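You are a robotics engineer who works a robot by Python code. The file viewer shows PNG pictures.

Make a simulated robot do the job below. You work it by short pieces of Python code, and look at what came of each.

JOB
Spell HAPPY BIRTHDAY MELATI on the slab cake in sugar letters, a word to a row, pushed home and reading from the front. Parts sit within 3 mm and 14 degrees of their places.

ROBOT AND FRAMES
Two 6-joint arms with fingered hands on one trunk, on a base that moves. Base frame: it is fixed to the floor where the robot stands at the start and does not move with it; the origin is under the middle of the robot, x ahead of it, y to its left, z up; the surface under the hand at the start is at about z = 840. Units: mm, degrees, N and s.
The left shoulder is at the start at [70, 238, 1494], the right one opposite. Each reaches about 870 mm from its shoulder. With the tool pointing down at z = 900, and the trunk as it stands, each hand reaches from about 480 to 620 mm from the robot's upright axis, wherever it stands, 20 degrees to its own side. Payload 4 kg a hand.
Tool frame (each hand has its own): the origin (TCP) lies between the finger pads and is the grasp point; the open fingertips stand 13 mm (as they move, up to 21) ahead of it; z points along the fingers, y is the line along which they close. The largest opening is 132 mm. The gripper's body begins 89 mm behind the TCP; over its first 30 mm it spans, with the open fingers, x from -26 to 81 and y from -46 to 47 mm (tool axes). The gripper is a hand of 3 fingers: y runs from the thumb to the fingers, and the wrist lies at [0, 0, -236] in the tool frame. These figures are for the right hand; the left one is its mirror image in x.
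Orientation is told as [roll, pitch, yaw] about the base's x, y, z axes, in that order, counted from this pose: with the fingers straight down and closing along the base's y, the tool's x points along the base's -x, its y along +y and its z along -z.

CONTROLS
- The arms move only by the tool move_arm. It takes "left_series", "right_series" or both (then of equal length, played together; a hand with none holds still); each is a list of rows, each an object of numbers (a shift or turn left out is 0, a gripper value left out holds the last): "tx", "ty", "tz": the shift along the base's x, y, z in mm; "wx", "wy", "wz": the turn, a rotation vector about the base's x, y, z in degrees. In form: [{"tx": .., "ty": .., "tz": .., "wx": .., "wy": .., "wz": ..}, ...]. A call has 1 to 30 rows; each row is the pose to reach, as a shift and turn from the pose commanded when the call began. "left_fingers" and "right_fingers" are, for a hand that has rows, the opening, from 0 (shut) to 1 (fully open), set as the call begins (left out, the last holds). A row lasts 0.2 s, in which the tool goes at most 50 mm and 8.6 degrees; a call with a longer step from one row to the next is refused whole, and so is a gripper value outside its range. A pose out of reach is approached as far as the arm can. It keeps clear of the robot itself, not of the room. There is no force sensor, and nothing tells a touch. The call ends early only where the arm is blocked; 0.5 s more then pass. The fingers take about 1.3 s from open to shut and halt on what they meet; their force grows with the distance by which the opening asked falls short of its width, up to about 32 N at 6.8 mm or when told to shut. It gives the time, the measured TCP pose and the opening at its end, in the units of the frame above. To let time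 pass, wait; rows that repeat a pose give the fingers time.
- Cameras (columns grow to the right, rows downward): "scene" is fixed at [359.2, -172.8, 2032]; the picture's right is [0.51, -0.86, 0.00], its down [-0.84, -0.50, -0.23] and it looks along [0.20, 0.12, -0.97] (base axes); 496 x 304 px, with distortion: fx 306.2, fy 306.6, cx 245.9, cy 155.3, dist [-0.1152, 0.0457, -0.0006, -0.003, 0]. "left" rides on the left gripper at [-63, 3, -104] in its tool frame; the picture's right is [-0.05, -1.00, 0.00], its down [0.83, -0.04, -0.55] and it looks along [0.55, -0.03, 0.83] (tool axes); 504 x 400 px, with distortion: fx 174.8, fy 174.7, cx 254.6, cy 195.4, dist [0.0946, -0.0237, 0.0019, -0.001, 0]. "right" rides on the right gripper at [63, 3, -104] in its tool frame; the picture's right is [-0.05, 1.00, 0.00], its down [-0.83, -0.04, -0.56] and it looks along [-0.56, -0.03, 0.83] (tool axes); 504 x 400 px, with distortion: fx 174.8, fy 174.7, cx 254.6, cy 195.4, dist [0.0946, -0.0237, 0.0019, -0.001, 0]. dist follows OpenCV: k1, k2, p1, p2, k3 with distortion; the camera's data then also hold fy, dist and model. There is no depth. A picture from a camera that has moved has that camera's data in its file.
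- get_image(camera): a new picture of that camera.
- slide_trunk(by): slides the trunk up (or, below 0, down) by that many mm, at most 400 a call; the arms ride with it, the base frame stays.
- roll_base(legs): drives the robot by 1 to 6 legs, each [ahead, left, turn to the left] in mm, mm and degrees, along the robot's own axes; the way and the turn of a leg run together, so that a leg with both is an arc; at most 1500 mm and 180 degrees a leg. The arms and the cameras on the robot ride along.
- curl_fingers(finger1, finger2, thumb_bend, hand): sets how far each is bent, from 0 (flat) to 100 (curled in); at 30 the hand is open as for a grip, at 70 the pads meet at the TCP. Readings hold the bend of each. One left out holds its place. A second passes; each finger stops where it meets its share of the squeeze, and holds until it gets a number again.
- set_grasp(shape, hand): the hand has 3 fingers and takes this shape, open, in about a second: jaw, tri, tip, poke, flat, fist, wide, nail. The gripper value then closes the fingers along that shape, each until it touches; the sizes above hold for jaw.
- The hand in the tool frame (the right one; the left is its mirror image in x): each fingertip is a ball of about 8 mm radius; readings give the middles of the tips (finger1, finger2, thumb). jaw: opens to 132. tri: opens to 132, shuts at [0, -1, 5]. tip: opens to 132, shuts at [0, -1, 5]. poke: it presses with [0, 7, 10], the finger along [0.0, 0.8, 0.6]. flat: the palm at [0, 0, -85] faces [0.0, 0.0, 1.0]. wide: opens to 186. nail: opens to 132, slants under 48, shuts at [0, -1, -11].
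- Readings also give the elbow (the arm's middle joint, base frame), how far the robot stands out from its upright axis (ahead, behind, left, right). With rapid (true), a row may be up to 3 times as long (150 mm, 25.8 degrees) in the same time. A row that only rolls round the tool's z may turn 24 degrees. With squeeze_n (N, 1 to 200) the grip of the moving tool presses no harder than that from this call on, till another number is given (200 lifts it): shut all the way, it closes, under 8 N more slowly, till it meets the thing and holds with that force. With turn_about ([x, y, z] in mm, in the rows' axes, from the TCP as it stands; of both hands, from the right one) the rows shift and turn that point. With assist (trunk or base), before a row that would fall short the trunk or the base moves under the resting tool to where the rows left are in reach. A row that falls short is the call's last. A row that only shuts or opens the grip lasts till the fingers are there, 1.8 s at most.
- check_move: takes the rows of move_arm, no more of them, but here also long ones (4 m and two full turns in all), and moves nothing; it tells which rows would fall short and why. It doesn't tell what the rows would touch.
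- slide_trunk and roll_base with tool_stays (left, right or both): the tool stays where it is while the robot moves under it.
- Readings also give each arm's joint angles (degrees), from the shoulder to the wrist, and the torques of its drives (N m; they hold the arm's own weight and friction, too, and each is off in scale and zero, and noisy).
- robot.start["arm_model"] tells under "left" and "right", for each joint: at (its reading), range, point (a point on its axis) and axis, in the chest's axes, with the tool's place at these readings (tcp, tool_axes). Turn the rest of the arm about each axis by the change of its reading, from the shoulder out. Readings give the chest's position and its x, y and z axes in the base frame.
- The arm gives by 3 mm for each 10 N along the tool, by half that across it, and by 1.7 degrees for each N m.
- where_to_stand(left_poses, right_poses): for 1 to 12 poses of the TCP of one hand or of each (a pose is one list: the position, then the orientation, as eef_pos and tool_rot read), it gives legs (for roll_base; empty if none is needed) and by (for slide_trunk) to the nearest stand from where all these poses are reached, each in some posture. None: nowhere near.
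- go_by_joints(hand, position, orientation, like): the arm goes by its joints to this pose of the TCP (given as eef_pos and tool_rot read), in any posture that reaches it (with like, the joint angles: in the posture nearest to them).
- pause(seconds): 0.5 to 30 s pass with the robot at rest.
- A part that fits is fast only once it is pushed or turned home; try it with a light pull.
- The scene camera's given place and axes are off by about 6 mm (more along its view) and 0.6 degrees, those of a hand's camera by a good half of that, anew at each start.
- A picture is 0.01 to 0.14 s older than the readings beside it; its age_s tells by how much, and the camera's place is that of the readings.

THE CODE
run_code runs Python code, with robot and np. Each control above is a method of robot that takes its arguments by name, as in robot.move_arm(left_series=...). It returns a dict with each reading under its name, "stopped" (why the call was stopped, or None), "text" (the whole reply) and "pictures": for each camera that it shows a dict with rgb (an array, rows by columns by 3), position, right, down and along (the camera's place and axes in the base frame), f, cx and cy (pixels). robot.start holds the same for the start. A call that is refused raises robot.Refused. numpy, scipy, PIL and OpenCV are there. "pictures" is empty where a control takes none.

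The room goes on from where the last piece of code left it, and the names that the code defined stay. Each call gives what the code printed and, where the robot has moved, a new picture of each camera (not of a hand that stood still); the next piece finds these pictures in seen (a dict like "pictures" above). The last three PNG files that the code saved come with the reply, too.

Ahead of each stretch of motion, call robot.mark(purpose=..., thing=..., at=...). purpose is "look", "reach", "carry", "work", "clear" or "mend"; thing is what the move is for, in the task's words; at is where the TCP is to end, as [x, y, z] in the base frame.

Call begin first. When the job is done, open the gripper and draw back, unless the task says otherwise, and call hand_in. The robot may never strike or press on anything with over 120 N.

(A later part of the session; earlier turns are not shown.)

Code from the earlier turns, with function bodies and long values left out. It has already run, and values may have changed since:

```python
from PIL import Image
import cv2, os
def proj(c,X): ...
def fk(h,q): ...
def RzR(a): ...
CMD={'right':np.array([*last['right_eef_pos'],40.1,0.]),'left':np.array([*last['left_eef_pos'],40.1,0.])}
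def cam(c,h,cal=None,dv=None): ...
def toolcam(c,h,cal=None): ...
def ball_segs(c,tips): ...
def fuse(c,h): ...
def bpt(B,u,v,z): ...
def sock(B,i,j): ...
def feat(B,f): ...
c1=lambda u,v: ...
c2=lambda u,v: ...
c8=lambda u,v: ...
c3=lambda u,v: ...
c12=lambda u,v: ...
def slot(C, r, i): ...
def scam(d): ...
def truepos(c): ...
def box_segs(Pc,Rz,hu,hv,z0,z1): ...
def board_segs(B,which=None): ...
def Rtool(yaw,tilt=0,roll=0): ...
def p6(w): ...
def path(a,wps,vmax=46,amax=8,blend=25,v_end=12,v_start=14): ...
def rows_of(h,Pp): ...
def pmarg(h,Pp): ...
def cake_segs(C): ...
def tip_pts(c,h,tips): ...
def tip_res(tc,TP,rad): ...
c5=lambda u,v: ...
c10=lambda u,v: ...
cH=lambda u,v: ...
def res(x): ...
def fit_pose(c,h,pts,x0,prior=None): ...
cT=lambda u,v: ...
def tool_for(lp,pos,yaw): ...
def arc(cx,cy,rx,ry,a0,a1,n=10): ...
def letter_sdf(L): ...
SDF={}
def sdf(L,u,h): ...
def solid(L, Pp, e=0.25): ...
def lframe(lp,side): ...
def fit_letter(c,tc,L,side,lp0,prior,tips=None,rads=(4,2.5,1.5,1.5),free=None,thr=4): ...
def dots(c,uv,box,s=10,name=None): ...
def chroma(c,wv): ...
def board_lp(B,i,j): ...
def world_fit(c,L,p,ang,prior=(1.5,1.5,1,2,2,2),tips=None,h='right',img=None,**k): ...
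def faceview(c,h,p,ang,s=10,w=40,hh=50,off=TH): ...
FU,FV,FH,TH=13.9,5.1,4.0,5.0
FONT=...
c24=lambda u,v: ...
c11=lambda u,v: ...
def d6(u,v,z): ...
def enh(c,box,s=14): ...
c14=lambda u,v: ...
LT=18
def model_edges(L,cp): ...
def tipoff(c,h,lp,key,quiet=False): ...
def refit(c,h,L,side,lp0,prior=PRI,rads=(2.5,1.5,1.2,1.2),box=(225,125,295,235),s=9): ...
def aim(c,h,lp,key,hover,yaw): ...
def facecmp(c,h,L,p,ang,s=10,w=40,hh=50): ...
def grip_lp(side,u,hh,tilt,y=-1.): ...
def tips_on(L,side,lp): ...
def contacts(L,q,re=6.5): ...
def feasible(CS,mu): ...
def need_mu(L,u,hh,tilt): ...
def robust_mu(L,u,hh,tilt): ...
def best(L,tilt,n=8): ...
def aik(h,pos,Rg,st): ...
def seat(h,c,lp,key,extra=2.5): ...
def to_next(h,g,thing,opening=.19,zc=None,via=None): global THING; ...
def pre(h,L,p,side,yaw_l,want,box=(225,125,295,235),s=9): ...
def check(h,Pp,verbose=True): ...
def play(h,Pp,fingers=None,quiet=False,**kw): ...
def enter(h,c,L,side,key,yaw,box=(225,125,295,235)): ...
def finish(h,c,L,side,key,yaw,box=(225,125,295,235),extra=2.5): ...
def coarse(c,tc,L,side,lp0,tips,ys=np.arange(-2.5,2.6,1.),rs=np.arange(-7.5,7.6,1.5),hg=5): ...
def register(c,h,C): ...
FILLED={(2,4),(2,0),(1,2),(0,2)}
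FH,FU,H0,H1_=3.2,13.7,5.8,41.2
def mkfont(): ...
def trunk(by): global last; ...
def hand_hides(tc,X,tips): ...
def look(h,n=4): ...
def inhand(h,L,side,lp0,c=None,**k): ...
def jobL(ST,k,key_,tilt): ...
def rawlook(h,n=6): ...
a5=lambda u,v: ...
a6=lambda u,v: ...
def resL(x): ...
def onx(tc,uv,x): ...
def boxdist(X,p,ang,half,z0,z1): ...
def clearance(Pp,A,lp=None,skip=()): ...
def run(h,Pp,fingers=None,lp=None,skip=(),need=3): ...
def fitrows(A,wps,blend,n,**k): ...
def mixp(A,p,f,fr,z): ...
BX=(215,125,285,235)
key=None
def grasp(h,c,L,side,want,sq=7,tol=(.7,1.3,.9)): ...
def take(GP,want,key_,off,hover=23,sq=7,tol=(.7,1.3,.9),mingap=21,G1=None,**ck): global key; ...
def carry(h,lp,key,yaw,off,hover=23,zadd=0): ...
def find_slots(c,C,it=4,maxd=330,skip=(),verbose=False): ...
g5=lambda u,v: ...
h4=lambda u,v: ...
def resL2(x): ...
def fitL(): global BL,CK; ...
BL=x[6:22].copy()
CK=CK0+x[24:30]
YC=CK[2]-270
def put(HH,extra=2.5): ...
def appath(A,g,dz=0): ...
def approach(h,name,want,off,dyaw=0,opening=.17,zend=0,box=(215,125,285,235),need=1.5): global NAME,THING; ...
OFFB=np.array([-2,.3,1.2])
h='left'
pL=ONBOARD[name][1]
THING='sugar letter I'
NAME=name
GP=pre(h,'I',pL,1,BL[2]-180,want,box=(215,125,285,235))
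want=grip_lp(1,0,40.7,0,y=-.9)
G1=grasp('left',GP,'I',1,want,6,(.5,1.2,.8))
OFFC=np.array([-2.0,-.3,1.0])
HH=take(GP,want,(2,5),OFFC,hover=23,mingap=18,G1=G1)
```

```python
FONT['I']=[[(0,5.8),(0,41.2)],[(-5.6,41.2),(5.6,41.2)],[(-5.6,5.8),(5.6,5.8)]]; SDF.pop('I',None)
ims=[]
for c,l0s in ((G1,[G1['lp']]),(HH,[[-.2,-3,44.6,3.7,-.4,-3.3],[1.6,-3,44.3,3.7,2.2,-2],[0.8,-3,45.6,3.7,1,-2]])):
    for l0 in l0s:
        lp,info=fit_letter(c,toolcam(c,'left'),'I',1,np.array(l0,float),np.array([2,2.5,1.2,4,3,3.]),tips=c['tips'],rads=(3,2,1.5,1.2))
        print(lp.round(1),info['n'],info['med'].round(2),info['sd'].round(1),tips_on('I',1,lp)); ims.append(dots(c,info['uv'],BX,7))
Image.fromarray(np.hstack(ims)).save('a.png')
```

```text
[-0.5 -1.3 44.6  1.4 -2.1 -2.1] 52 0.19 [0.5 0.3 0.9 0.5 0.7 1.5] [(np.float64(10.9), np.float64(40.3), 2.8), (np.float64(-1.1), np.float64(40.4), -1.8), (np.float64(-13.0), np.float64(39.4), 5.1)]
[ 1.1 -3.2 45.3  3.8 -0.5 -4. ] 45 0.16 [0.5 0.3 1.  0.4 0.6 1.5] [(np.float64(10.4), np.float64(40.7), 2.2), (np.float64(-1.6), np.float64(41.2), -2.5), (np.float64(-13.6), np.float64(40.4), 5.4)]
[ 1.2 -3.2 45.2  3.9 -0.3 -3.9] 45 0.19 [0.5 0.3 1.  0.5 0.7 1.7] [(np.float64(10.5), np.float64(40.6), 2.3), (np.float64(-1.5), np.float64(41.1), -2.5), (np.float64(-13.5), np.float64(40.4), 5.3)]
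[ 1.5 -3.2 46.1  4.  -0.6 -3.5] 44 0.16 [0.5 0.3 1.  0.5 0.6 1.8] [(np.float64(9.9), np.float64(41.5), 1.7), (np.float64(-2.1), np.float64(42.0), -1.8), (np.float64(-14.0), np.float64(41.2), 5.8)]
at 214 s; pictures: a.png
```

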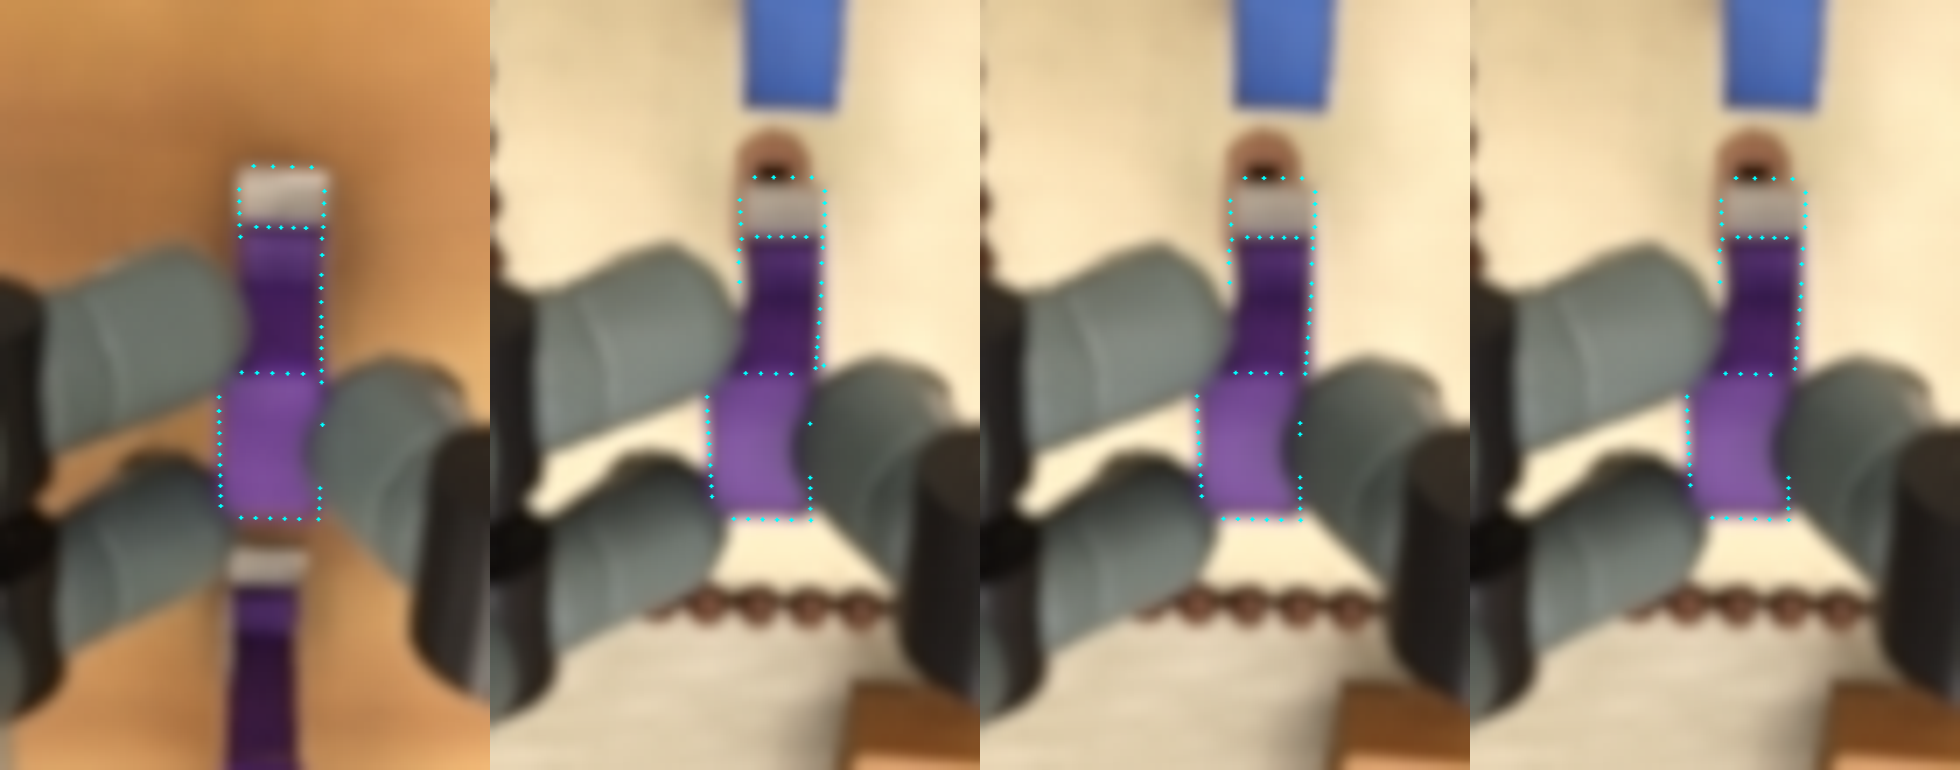

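```python
FONT['I']=[[(0,5.8),(0,41.2)],[(-5.8,41.2),(5.8,41.2)],[(-6.0,5.8),(6.0,5.8)]]; SDF.pop('I',None)
lp,info=fit_letter(G1,toolcam(G1,'left'),'I',1,np.array([0,-1.2,44.7,1.4,-.4,-.9]),np.array([2,2.5,.5,4,3,3.]),tips=G1['tips'],rads=(3,2,1.5,1.2)); print('G1',lp.round(1))
lp,info=fit_letter(HH,toolcam(HH,'left'),'I',1,np.array([1.5,-3.2,45.0,3.9,1.3,-3.3]),np.array([2,2.5,.5,4,.7,3.]),tips=HH['tips'],rads=(3,2,1.5,1.2)); print('HH',lp.round(1))
HH['lp']=lp; tipoff(HH,'left',lp,key)
p=aim(HH,'left',lp,key,21.5,YC); A=CMD['left'].copy(); print((p-A).round(1),pmarg('left',np.array([p,p-[0,0,23,0,0,0]]))[1])
play('left',[A+(p-A)*.55,p])
H2_=inhand('left','I',1,lp,prior=(1,2.5,.5,4,.7,3),box=BX); register(H2_,'left',CK); tipoff(H2_,'left',H2_['lp'],key)
Image.fromarray(np.hstack([H2_['raw'],H2_['im']])).resize((840,660)).save('a.png')
```

```text
G1 [-0.4 -1.3 44.8  1.5 -2.2 -1.7]
HH [ 1.7 -3.2 45.1  3.9  1.2 -4.3]
top [-1.1 -1.1 66.7] foot [ 2.  -2.3 22.8] tip [ 3.2 -2.8  4.9] yaw 4.5
[ 1.3  1.  -1.2 -4.5 -1.6 -3.9] [11.24593336  8.07304378]
t=215.7 n=2 cmd=[ 573.6  -59.2  975.5 -279.4   -1.2   -3.9] err=[-1.8 -0.9  0.1] rot=[-0.19  0.01  0.14] w=3.2 chestz=1448.0 stop=None
in hand [ 1.7 -3.4 45.   4.1  1.2 -4.8] 44 0.15 w 3.2 err [-1.4 -1.4 -0.2]
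slots 1 dv [-0.5  0.8  0.1  0.   0.   0. ] max 0.04
top [ 0.9  0.3 64.2] foot [ 1.   0.2 20.2] tip [1.1 0.2 2.2] yaw 0.5
at 216 s; pictures: scene, left, a.png
```

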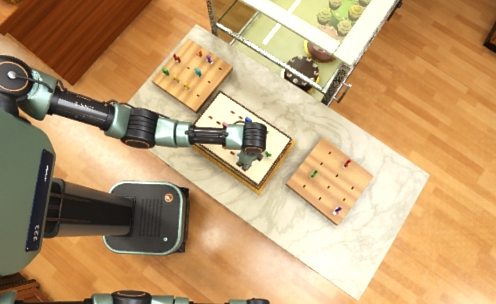

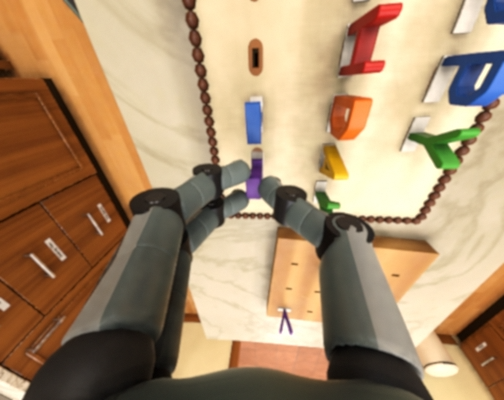

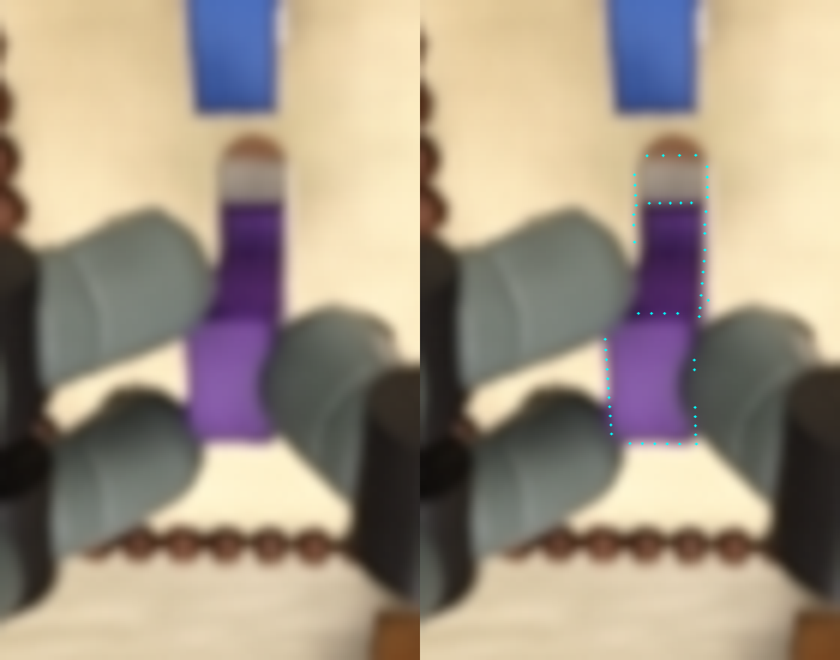

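```python
K=put(H2_,extra=2)
Image.fromarray(np.hstack([K['raw'],K['im']])).resize((840,660)).save('a.png')
```

```text
t=217.1 n=5 cmd=[ 572.7  -59.3  968.8 -279.9   -1.2   -4.1] err=[-0.9  0.4 -0.6] rot=[-0.15 -0.08  0.12] w=3.2 chestz=1448.0 stop=None
in hand [ 1.6 -3.8 45.2  4.6  0.7 -5.4] 49 0.14 w 3.2 err [-0.9  0.2 -0.8]
slots 1 dv [-0.7  0.2  0.   0.   0.   0. ] max 0.03
top [ 0.2  0.7 56.7] foot [ 0.8  1.1 12.7] tip [ 1.   1.3 -5.3] yaw 0.6
entered dz -0.6
t=218.6 n=5 cmd=[ 572.7  -59.3  954.1 -279.9   -1.2   -4.1] err=[-1.3 -1.6  0.6] rot=[-0.35 -0.05  0.02] w=3.3 chestz=1448.1 stop=None
in hand [ 1.5 -3.1 45.   3.7  0.6 -5.9] 42 0.15 w 3.3 err [-1.4 -1.1  0.6]
slots 1 dv [ 0.   1.2  0.1  0.  -0.   0. ] max 0.02
top [ 0.4  0.4 43.6] foot [ 0.3  0.8 -0.3] tip [  0.2   1.  -18.3] yaw 0.9
at 219 s; pictures: scene, left, a.png
```

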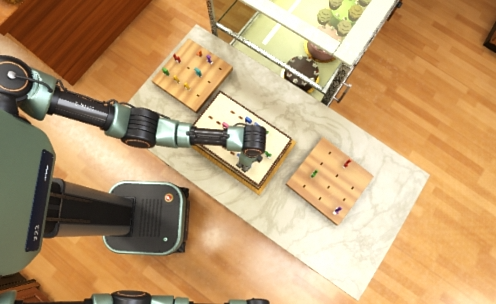

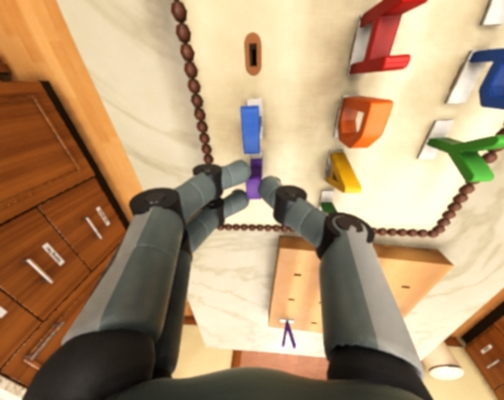

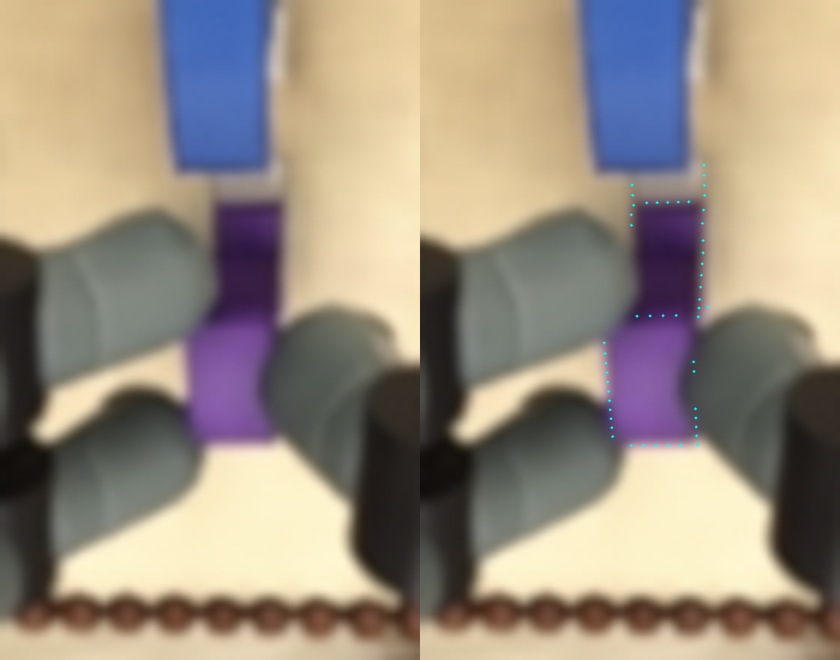

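```python
want=grip_lp(1,0,15.2,5,y=-.5)
GP=approach('left','A2',want,OFFB)
```

```text
rows 29 clear [(2.0, (2, 4)), (13.0, (1, 2))] margin 8.0 q2 -5.0 q7 -126.0
t=226.3 n=29 cmd=[728.8 324.2 888.1 -95.4   5.    0. ] err=[-1.8 -0.1  1.2] rot=[-0.01 -0.1   0.04] w=22.7 chestz=1449.2 stop=None
want [-1.3 -0.5 19.7  0.  -5.   0. ] by arm [-0.5 -0.7 19.1  0.1 -5.   0. ] fit [-0.3 -0.6 19.3 -0.2 -4.9  0.5] 70 0.14 err [-1.9 -0.5  0.5]
tips on [[11.0, 15.5, 0.7], [-1.0, 15.1, -2.5], [-12.9, 13.5, 2.0]]
at 226 s; pictures: scene, left, a.png
```

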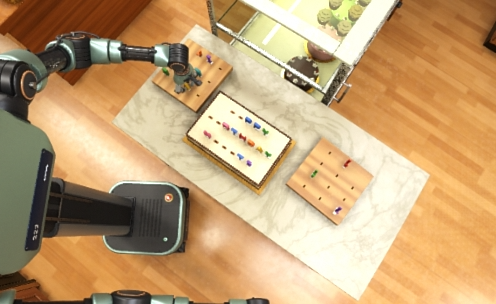

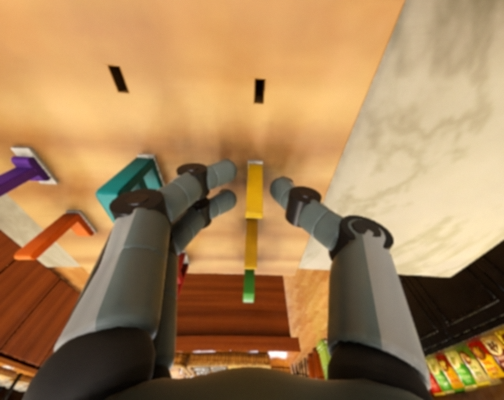

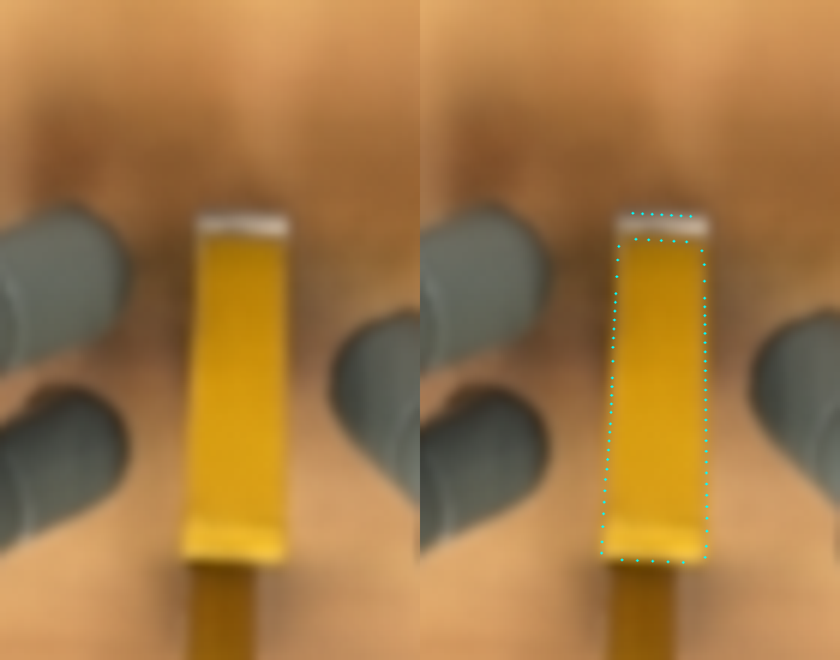

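```python
HH=take(GP,want,(2,3),np.array([-2.3,-.5,1.0]),hover=23,sq=6,tol=(.6,1.2,.8))
```

```text
in hand [-2.  -0.9 19.   2.7 -5.   3.8] 60 0.18 w 7.5 err [-1.3  0.3  0.9]
tips on [[12.7, 15.4, 2.3], [0.7, 14.9, -2.5], [-11.1, 13.3, 0.2]] gap 23.0 [[-12.3, 10.5, 5.1], [12.5, 11.2, 5.0], [-0.1, -12.1, 3.9]]
rows 28 clear [(5.0, (2, 4)), (18.0, 'E')] margin 8.0 q2 0.0 q7 -124.0
t=234.3 n=28 cmd=[ 579.1   15.3  951.1 -274.9    5.     0. ] err=[-1.5 -0.6  0.6] rot=[0.12 0.09 0.4 ] w=7.6 chestz=1448.1 stop=None
in hand [-2.5 -2.  19.2  4.1 -5.4 -0.2] 56 0.21 w 7.6 err [-0.9 -0.4 -0.1]
slots 2 dv [-0.6  0.3  0.9  0.  -0.1 -0.1] max 0.11
top [-0.8  0.6 66.4] foot [ 2.3  1.  22.5] tip [3.5 1.2 4.6] yaw 0.7
at 234 s; pictures: scene, left, a.png
```

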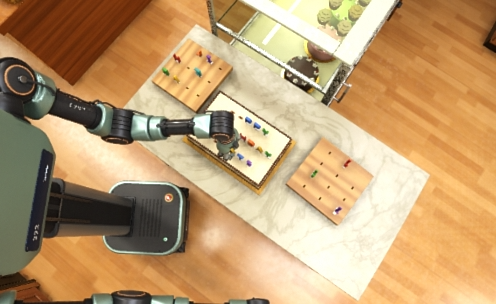

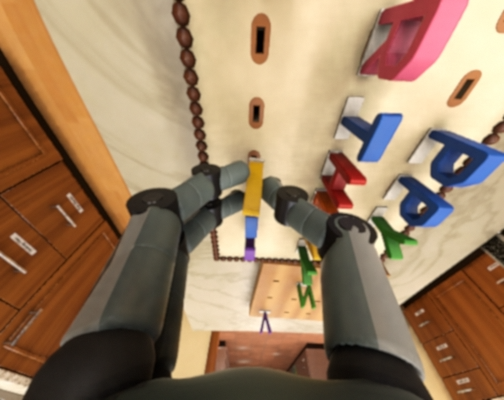

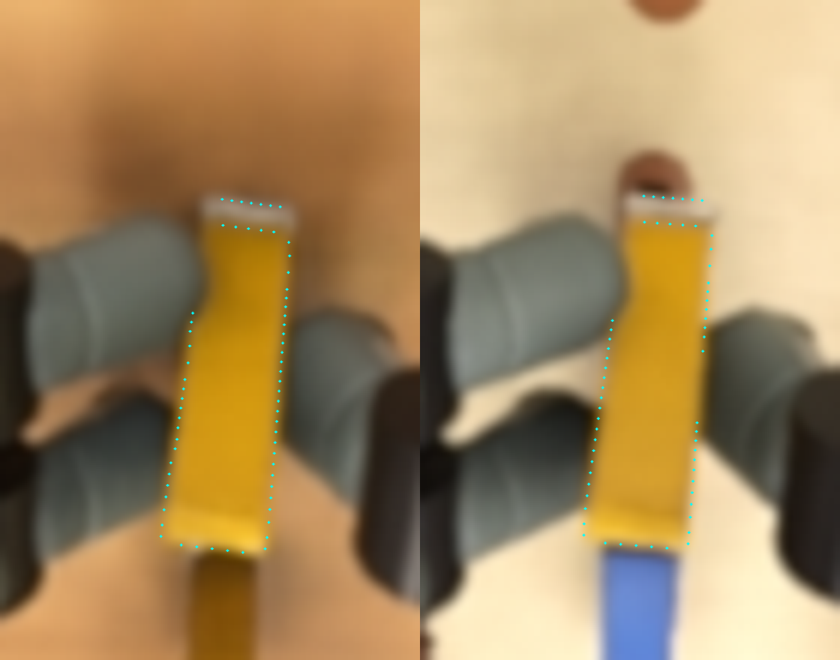

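```python
def align(c,hov=21.8,prior=(1,2.5,.6,4,.7,3)):
    lp=c['lp']; p=aim(c,'left',lp,key,hov,YC); A=CMD['left'].copy(); print('corr',(p-A).round(1),pmarg('left',np.array([p,p-[0,0,23,0,0,0]]))[1].round(0))
    play('left',[A+(p-A)*.55,p])
    k=inhand('left',NAME[0],1,lp,prior=prior,box=BX); register(k,'left',CK); tipoff(k,'left',k['lp'],key)
    Image.fromarray(np.hstack([k['raw'],k['im']])).resize((840,660)).save('a.png'); return k
H2_=align(HH)
```

```text
corr [-1.  -0.7 -0.6 -0.3  0.6 -4. ] [18. 22.]
t=235.2 n=2 cmd=[ 578.1   14.6  950.4 -275.2    5.6   -4. ] err=[-1.6 -1.   3.3] rot=[-0.14  0.    0.24] w=7.6 chestz=1448.1 stop=None
in hand [-2.8 -1.9 19.   3.7 -5.6  0. ] 59 0.2 w 7.6 err [-1.3 -1.2  2.4]
slots 1 dv [-0.2  0.9 -0.1  0.   0.   0. ] max 0.03
top [ 0.2  0.1 67.4] foot [-0.   0.1 23.4] tip [-0.1  0.1  5.4] yaw -0.3
at 235 s; pictures: scene, left, a.png
```

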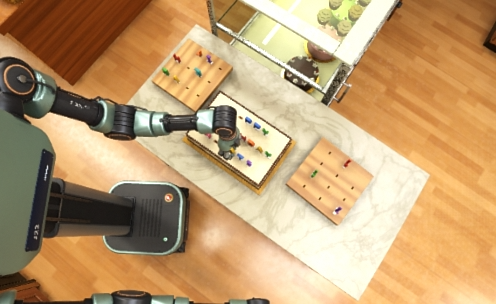

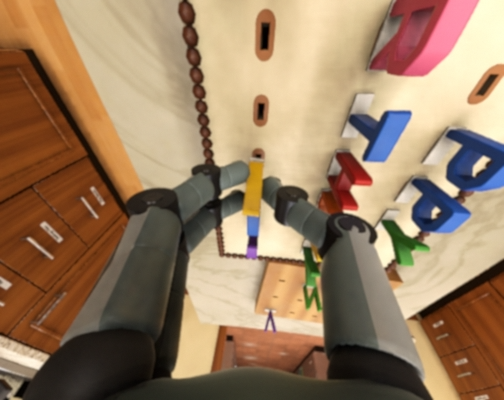

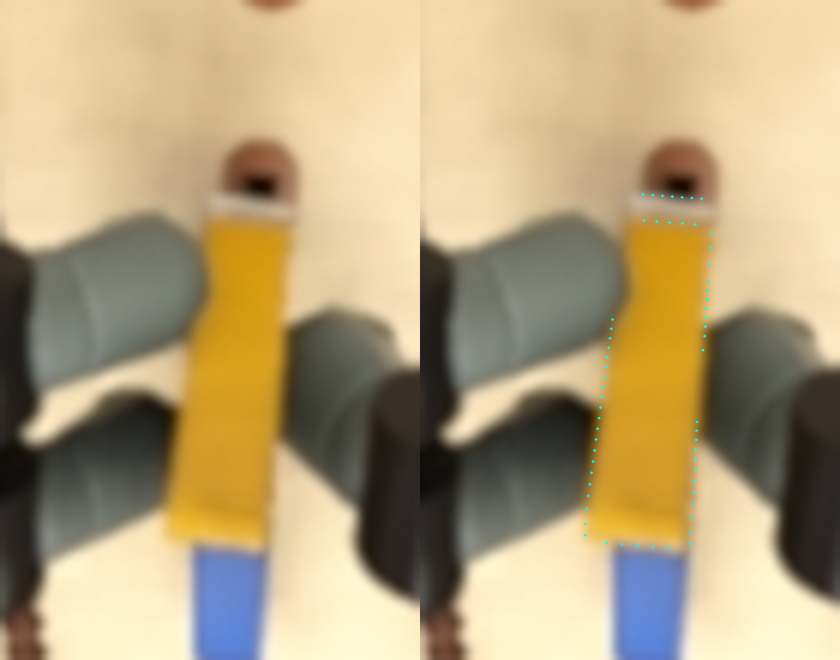

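```python
K=put(H2_,extra=2)
Image.fromarray(np.hstack([K['raw'],K['im']])).resize((840,660)).save('a.png')
```

```text
t=236.7 n=5 cmd=[ 578.    14.5  940.5 -275.     5.5   -3.7] err=[-2.2 -1.5  4.6] rot=[-0.1  -0.06 -0.23] w=7.7 chestz=1448.1 stop=None
in hand [-2.5 -2.5 18.   2.9 -5.4 -2.6] 53 0.25 w 7.7 err [-1.2 -1.5  3.6]
slots 1 dv [-0.1 -0.4  0.1 -0.   0.   0. ] max 0.02
top [ 1.6 -1.8 60. ] foot [ 0.9 -1.9 16. ] tip [ 0.7 -2.  -2. ] yaw 2.1
NOT entered dz 1.5
Traceback (most recent call last):
  File "code112", line 1, in <module>
    K=put(H2_,extra=2)
  File "code84", line 3, in put
    K=finish('left',HH,NAME[0],1,key,YC,box=BX,extra=extra); FILLED.add(key); return K
  File "code52", line 13, in finish
    if not k['ok']: Image.fromarray(np.hstack([k['raw'],k['im']])).save('a.png'); raise RuntimeError('check')
                                                                                  ^^^^^^^^^^^^^^^^^^^^^^^^^^^
RuntimeError: check
at 237 s; pictures: scene, left, a.png
```

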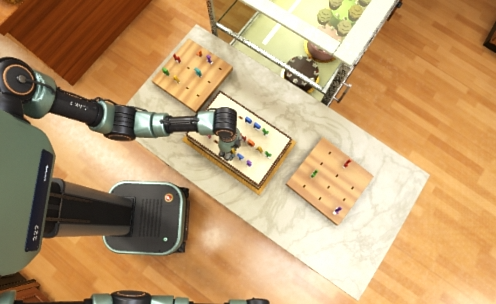

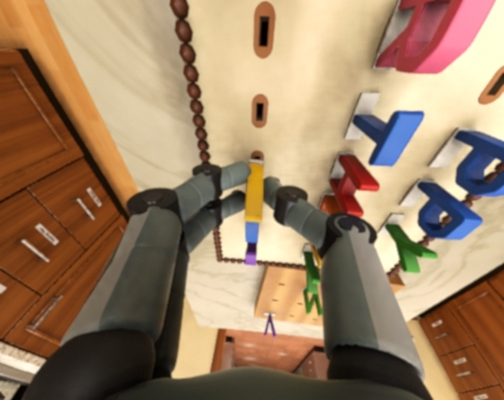

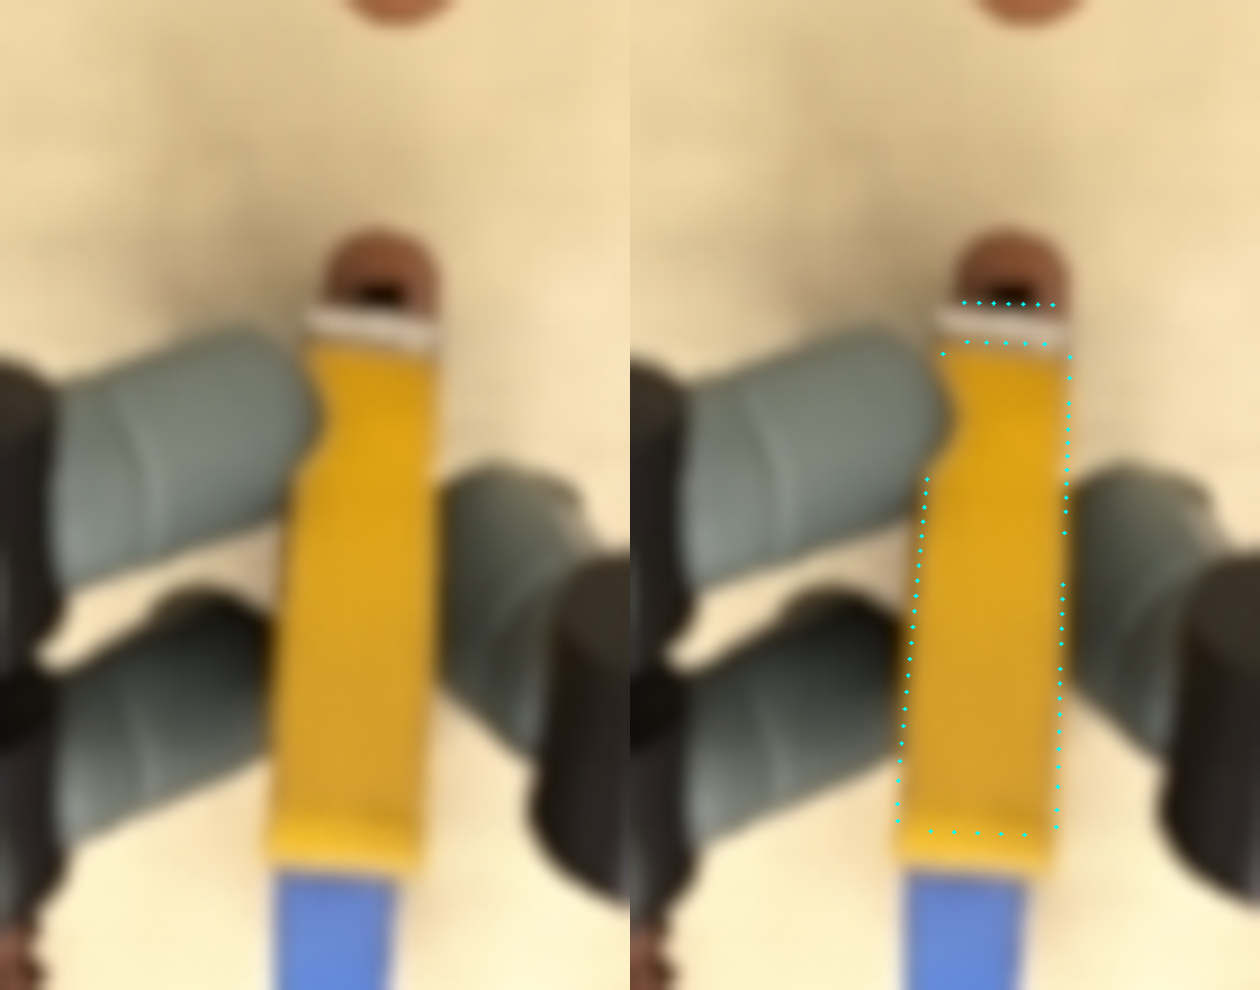

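```python
c=look('left',8); ims=[]
for l0 in ([-2.5,-2,16,2.9,-5.4,0],[-2.5,-2,15,2.9,-7,0],[-2.5,-2,17,2.9,-7,0]):
    lp,info=fit_letter(c,toolcam(c,'left'),'A',1,np.array(l0,float),np.array([2,2.5,2,4,3,3.]),tips=c['tips'],rads=(3,2,1.5,1.2))
    print(lp.round(1),info['n'],info['med'].round(2),info['sd'].round(1),np.array(tips_on('A',1,lp)).tolist()); ims.append(dots(c,info['uv'],BX,8))
register(c,'left',CK); tipoff(c,'left',lp,key); print(c['tips'],(c['tcp']-c['cmd'][:3]).round(1))
Image.fromarray(np.hstack(ims)).save('a.png'); c['lp']=lp; H3_=c
```

```text
[-3.3 -2.6 15.2  3.2 -8.  -3.3] 65 0.17 [0.4 0.3 0.9 0.4 1.  1.1] [[13.6, 12.5, 2.4], [1.6, 11.4, 1.0], [-10.1, 9.2, -1.9]]
[-3.4 -2.6 15.1  3.2 -8.1 -3.3] 64 0.15 [0.3 0.3 0.9 0.4 1.  1.1] [[13.7, 12.5, 2.4], [1.7, 11.4, 1.0], [-10.1, 9.1, -2.0]]
[-3.3 -2.6 15.5  3.1 -8.4 -3.1] 64 0.16 [0.4 0.3 0.9 0.5 1.  1.3] [[13.4, 13.0, 2.3], [1.4, 11.8, 0.6], [-10.3, 9.4, -1.7]]
slots 1 dv [-0.1 -0.4  0.1 -0.   0.   0. ] max 0.02
top [ 1.7 -3.1 62.3] foot [ 1.1 -0.9 18.4] tip [0.9 0.  0.4] yaw 2.5
[[-11.7  10.1   4. ]
 [ 12.5  11.2   5. ]
 [ -0.1 -12.1   3.9]] [-1.2 -1.5  3.6]
at 237 s; pictures: a.png
```

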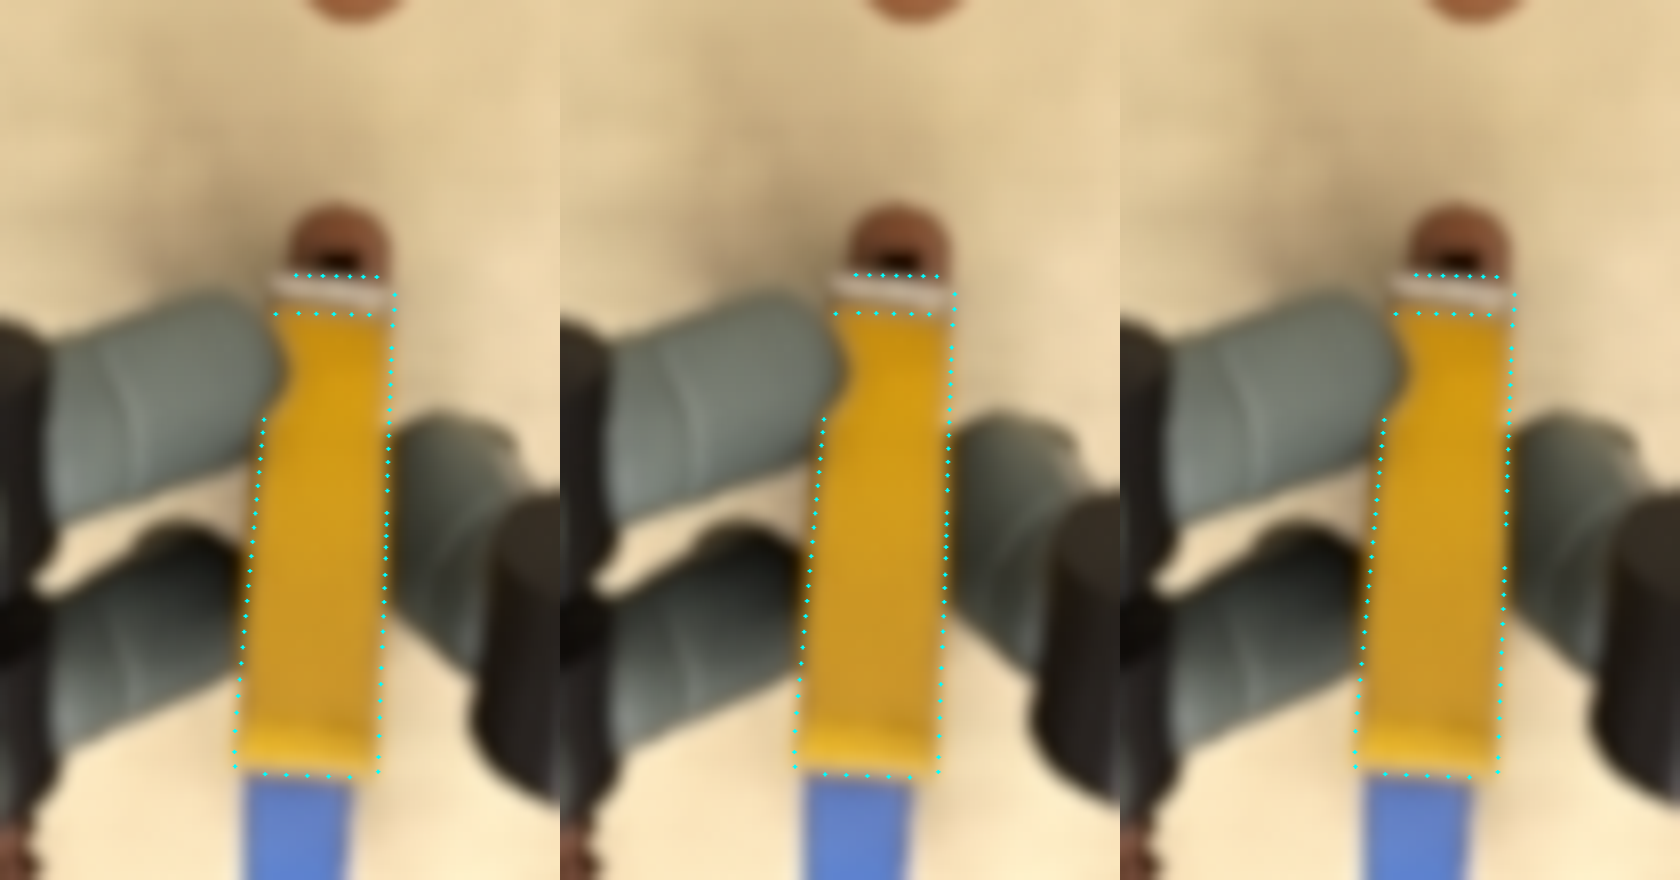

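```python
def holeview(c,lp,keys,box=(235,85,285,175),s=12):
    cc=cam(c,'left'); x0,y0,x1,y1=box; im=cv2.resize(c['rgb'][y0:y1,x0:x1],None,fx=s,fy=s,interpolation=cv2.INTER_CUBIC); im=np.ascontiguousarray(im)
    def dr(X,col):
        for u,v in proj(cc,np.array(X)): cv2.circle(im,(int((u-x0+.5)*s),int((v-y0+.5)*s)),1,col,-1)
    RK=RzR(CK[2])
    for k in keys:
        p=slot(CK,*k); dr([p+RK@[a,b,0] for a in(-2.5,2.5) for b in np.linspace(-5.5,5.5,7)]+[p+RK@[0,b,0] for b in(-5.5,5.5)],(0,255,0))
        dr([p+RK@[4.8*np.cos(t),np.sign(np.sin(t))*6.8+4.8*np.sin(t),0] for t in np.arange(.1,6.28,.3)],(0,0,255))
    R,t=lframe(lp,1)
    dr([cc['ptool']+cc['Rtool']@(t+R@[-FU,w,hh]) for w in np.linspace(-FV,FV,7) for hh in(0,FH)],(0,255,255))
    return im
for nm,c in (('H2',H2_),('H3',H3_)): print(nm,c['slots'].keys()); find_slots(cam(c,'left'),CK,skip=FILLED,verbose=True)
lpb,info=fit_letter(H3_,toolcam(H3_,'left'),'A',1,np.array([-3.2,-2,15.5,3.2,-8,1]),np.array([2,2.5,.7,4,3,.5]),tips=H3_['tips'],rads=(2,1.5,1.2)); print(lpb.round(1)); tipoff(H3_,'left',lpb,key)
Image.fromarray(np.hstack([holeview(H2_,H2_['lp'],[(2,2),(2,3)]),holeview(H3_,lpb,[(2,2),(2,3)])])).save('a.png'); print(FU,FV,FH,TH,LT)
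```

```text
H2 dict_keys([(2, 2)])
(2, 2) 215 0.94 381.0 [ 0. -0.  0.]
(2, 3) 321 0.38 288.0 [-1.3 -7.5  0. ]
H3 dict_keys([(2, 2)])
(2, 2) 211 0.94 365.0 [0. 0. 0.]
(2, 3) 252 0.34 248.0 [ 0.6 -5.3  0. ]
[-3.2 -1.4 15.5  1.4 -8.4  1.1]
top [ 1.6 -3.  62.4] foot [ 0.  -0.9 18.5] tip [-0.6 -0.   0.5] yaw -1.8
13.7 5.1 3.2 5.0 18
at 237 s; pictures: a.png
```

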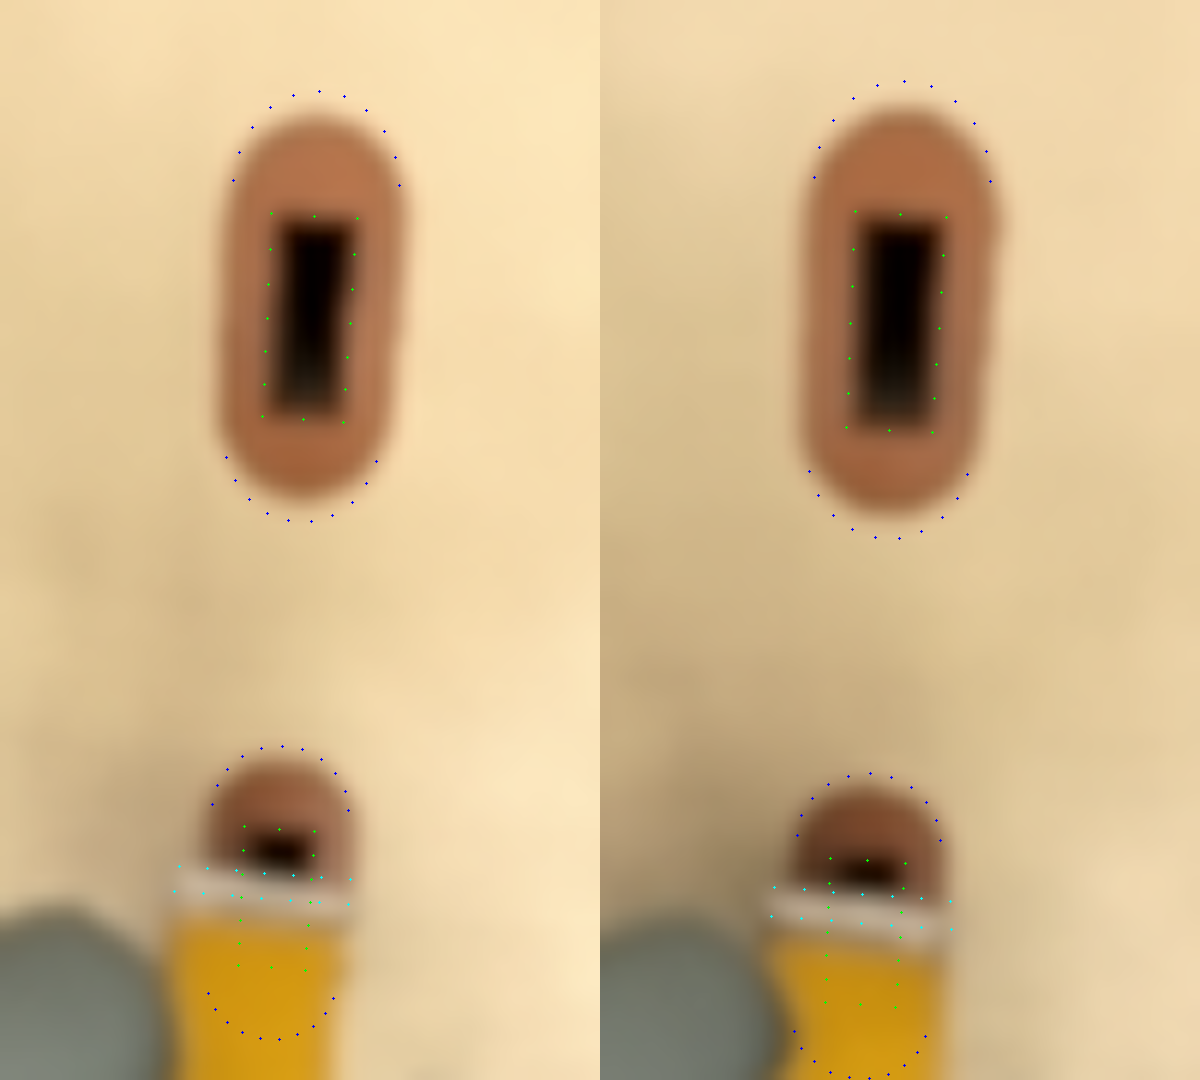

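```python
A=CMD['left'].copy(); robot.mark(purpose='mend',thing=THING,at=(A[:3]+d6(.2,2.2,3)[:3]).round(0).tolist())
lpn=np.array([-3.2,-1.9,15.5,2.4,-8,0.])
tl=np.array([0,0,0,0,1.8,0]); 
# tilt about the tab's tip: the TCP (33 mm above it) goes 1.0 mm along +v
play('left',[A+d6(0,0,4),A+d6(.2,2.2,5.5)+tl,A+d6(.2,2.2,3)+tl])
H4_=inhand('left','A',1,lpn,prior=(1,2.5,1,4,1.5,1),box=BX); register(H4_,'left',CK); tipoff(H4_,'left',H4_['lp'],key)
Image.fromarray(np.hstack([cv2.resize(H4_['im'],(687,1080)),holeview(H4_,H4_['lp'],[(2,2),(2,3)])])).save('a.png')
```

```text
t=237.7 n=3 cmd=[ 578.4   16.7  943.5 -275.     7.3   -3.7] err=[-1.6 -0.7  1. ] rot=[0.01 0.13 0.05] w=6.9 chestz=1448.1 stop=None
in hand [-3.5 -2.  15.8  4.1 -6.9 -0.6] 68 0.19 w 6.9 err [-1.5 -0.7  1.3]
slots 1 dv [-0.2  0.4 -0.1  0.   0.   0. ] max 0.02
top [-0.   2.8 62.6] foot [ 0.2  2.5 18.6] tip [0.3 2.4 0.6] yaw 0.4
at 238 s; pictures: scene, left, a.png
```

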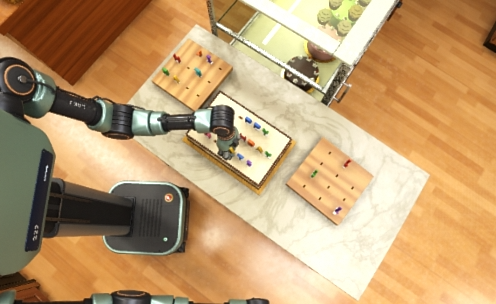

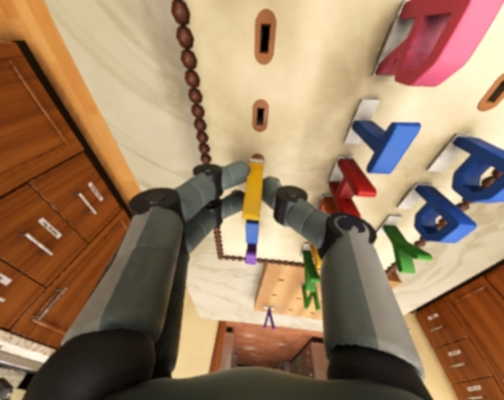

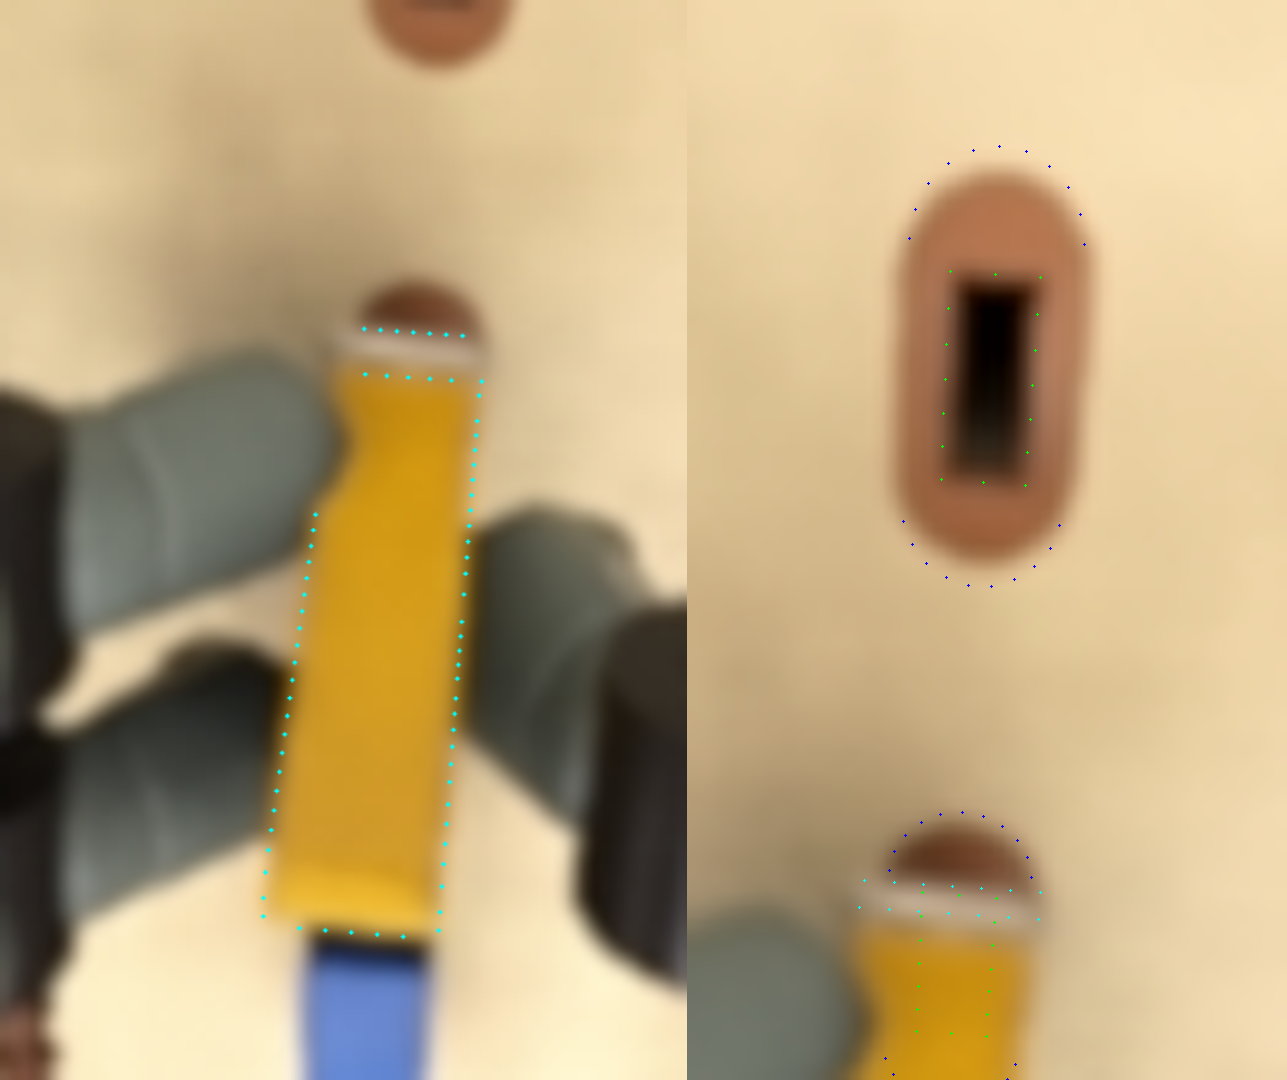

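```python
A=CMD['left'].copy()
play('left',[A+d6(-.1,-1.2,0),A+d6(-.2,-1.6,-.8),A+d6(-.2,-1.7,-2.5)])
H5_=inhand('left','A',1,H4_['lp'],prior=(1,2.5,1,4,1.5,1),box=BX); register(H5_,'left',CK); tipoff(H5_,'left',H5_['lp'],key)
Image.fromarray(np.hstack([cv2.resize(H5_['im'],(687,1080)),holeview(H5_,H5_['lp'],[(2,2),(2,3)])])).save('a.png')
```

```text
t=238.6 n=3 cmd=[ 578.1   15.   941.  -275.     7.3   -3.7] err=[-1.9 -0.5  2.8] rot=[0.01 0.13 0.05] w=6.9 chestz=1448.1 stop=None
in hand [-3.3 -2.2 15.9  4.8 -6.9 -0.9] 67 0.2 w 6.9 err [-1.5 -1.   1.9]
slots 1 dv [ 0.   0.2 -0.1  0.  -0.  -0. ] max 0.01
top [-0.2  0.6 60.6] foot [ 0.6  0.3 16.6] tip [ 0.9  0.1 -1.4] yaw 0.7
at 239 s; pictures: scene, a.png
```

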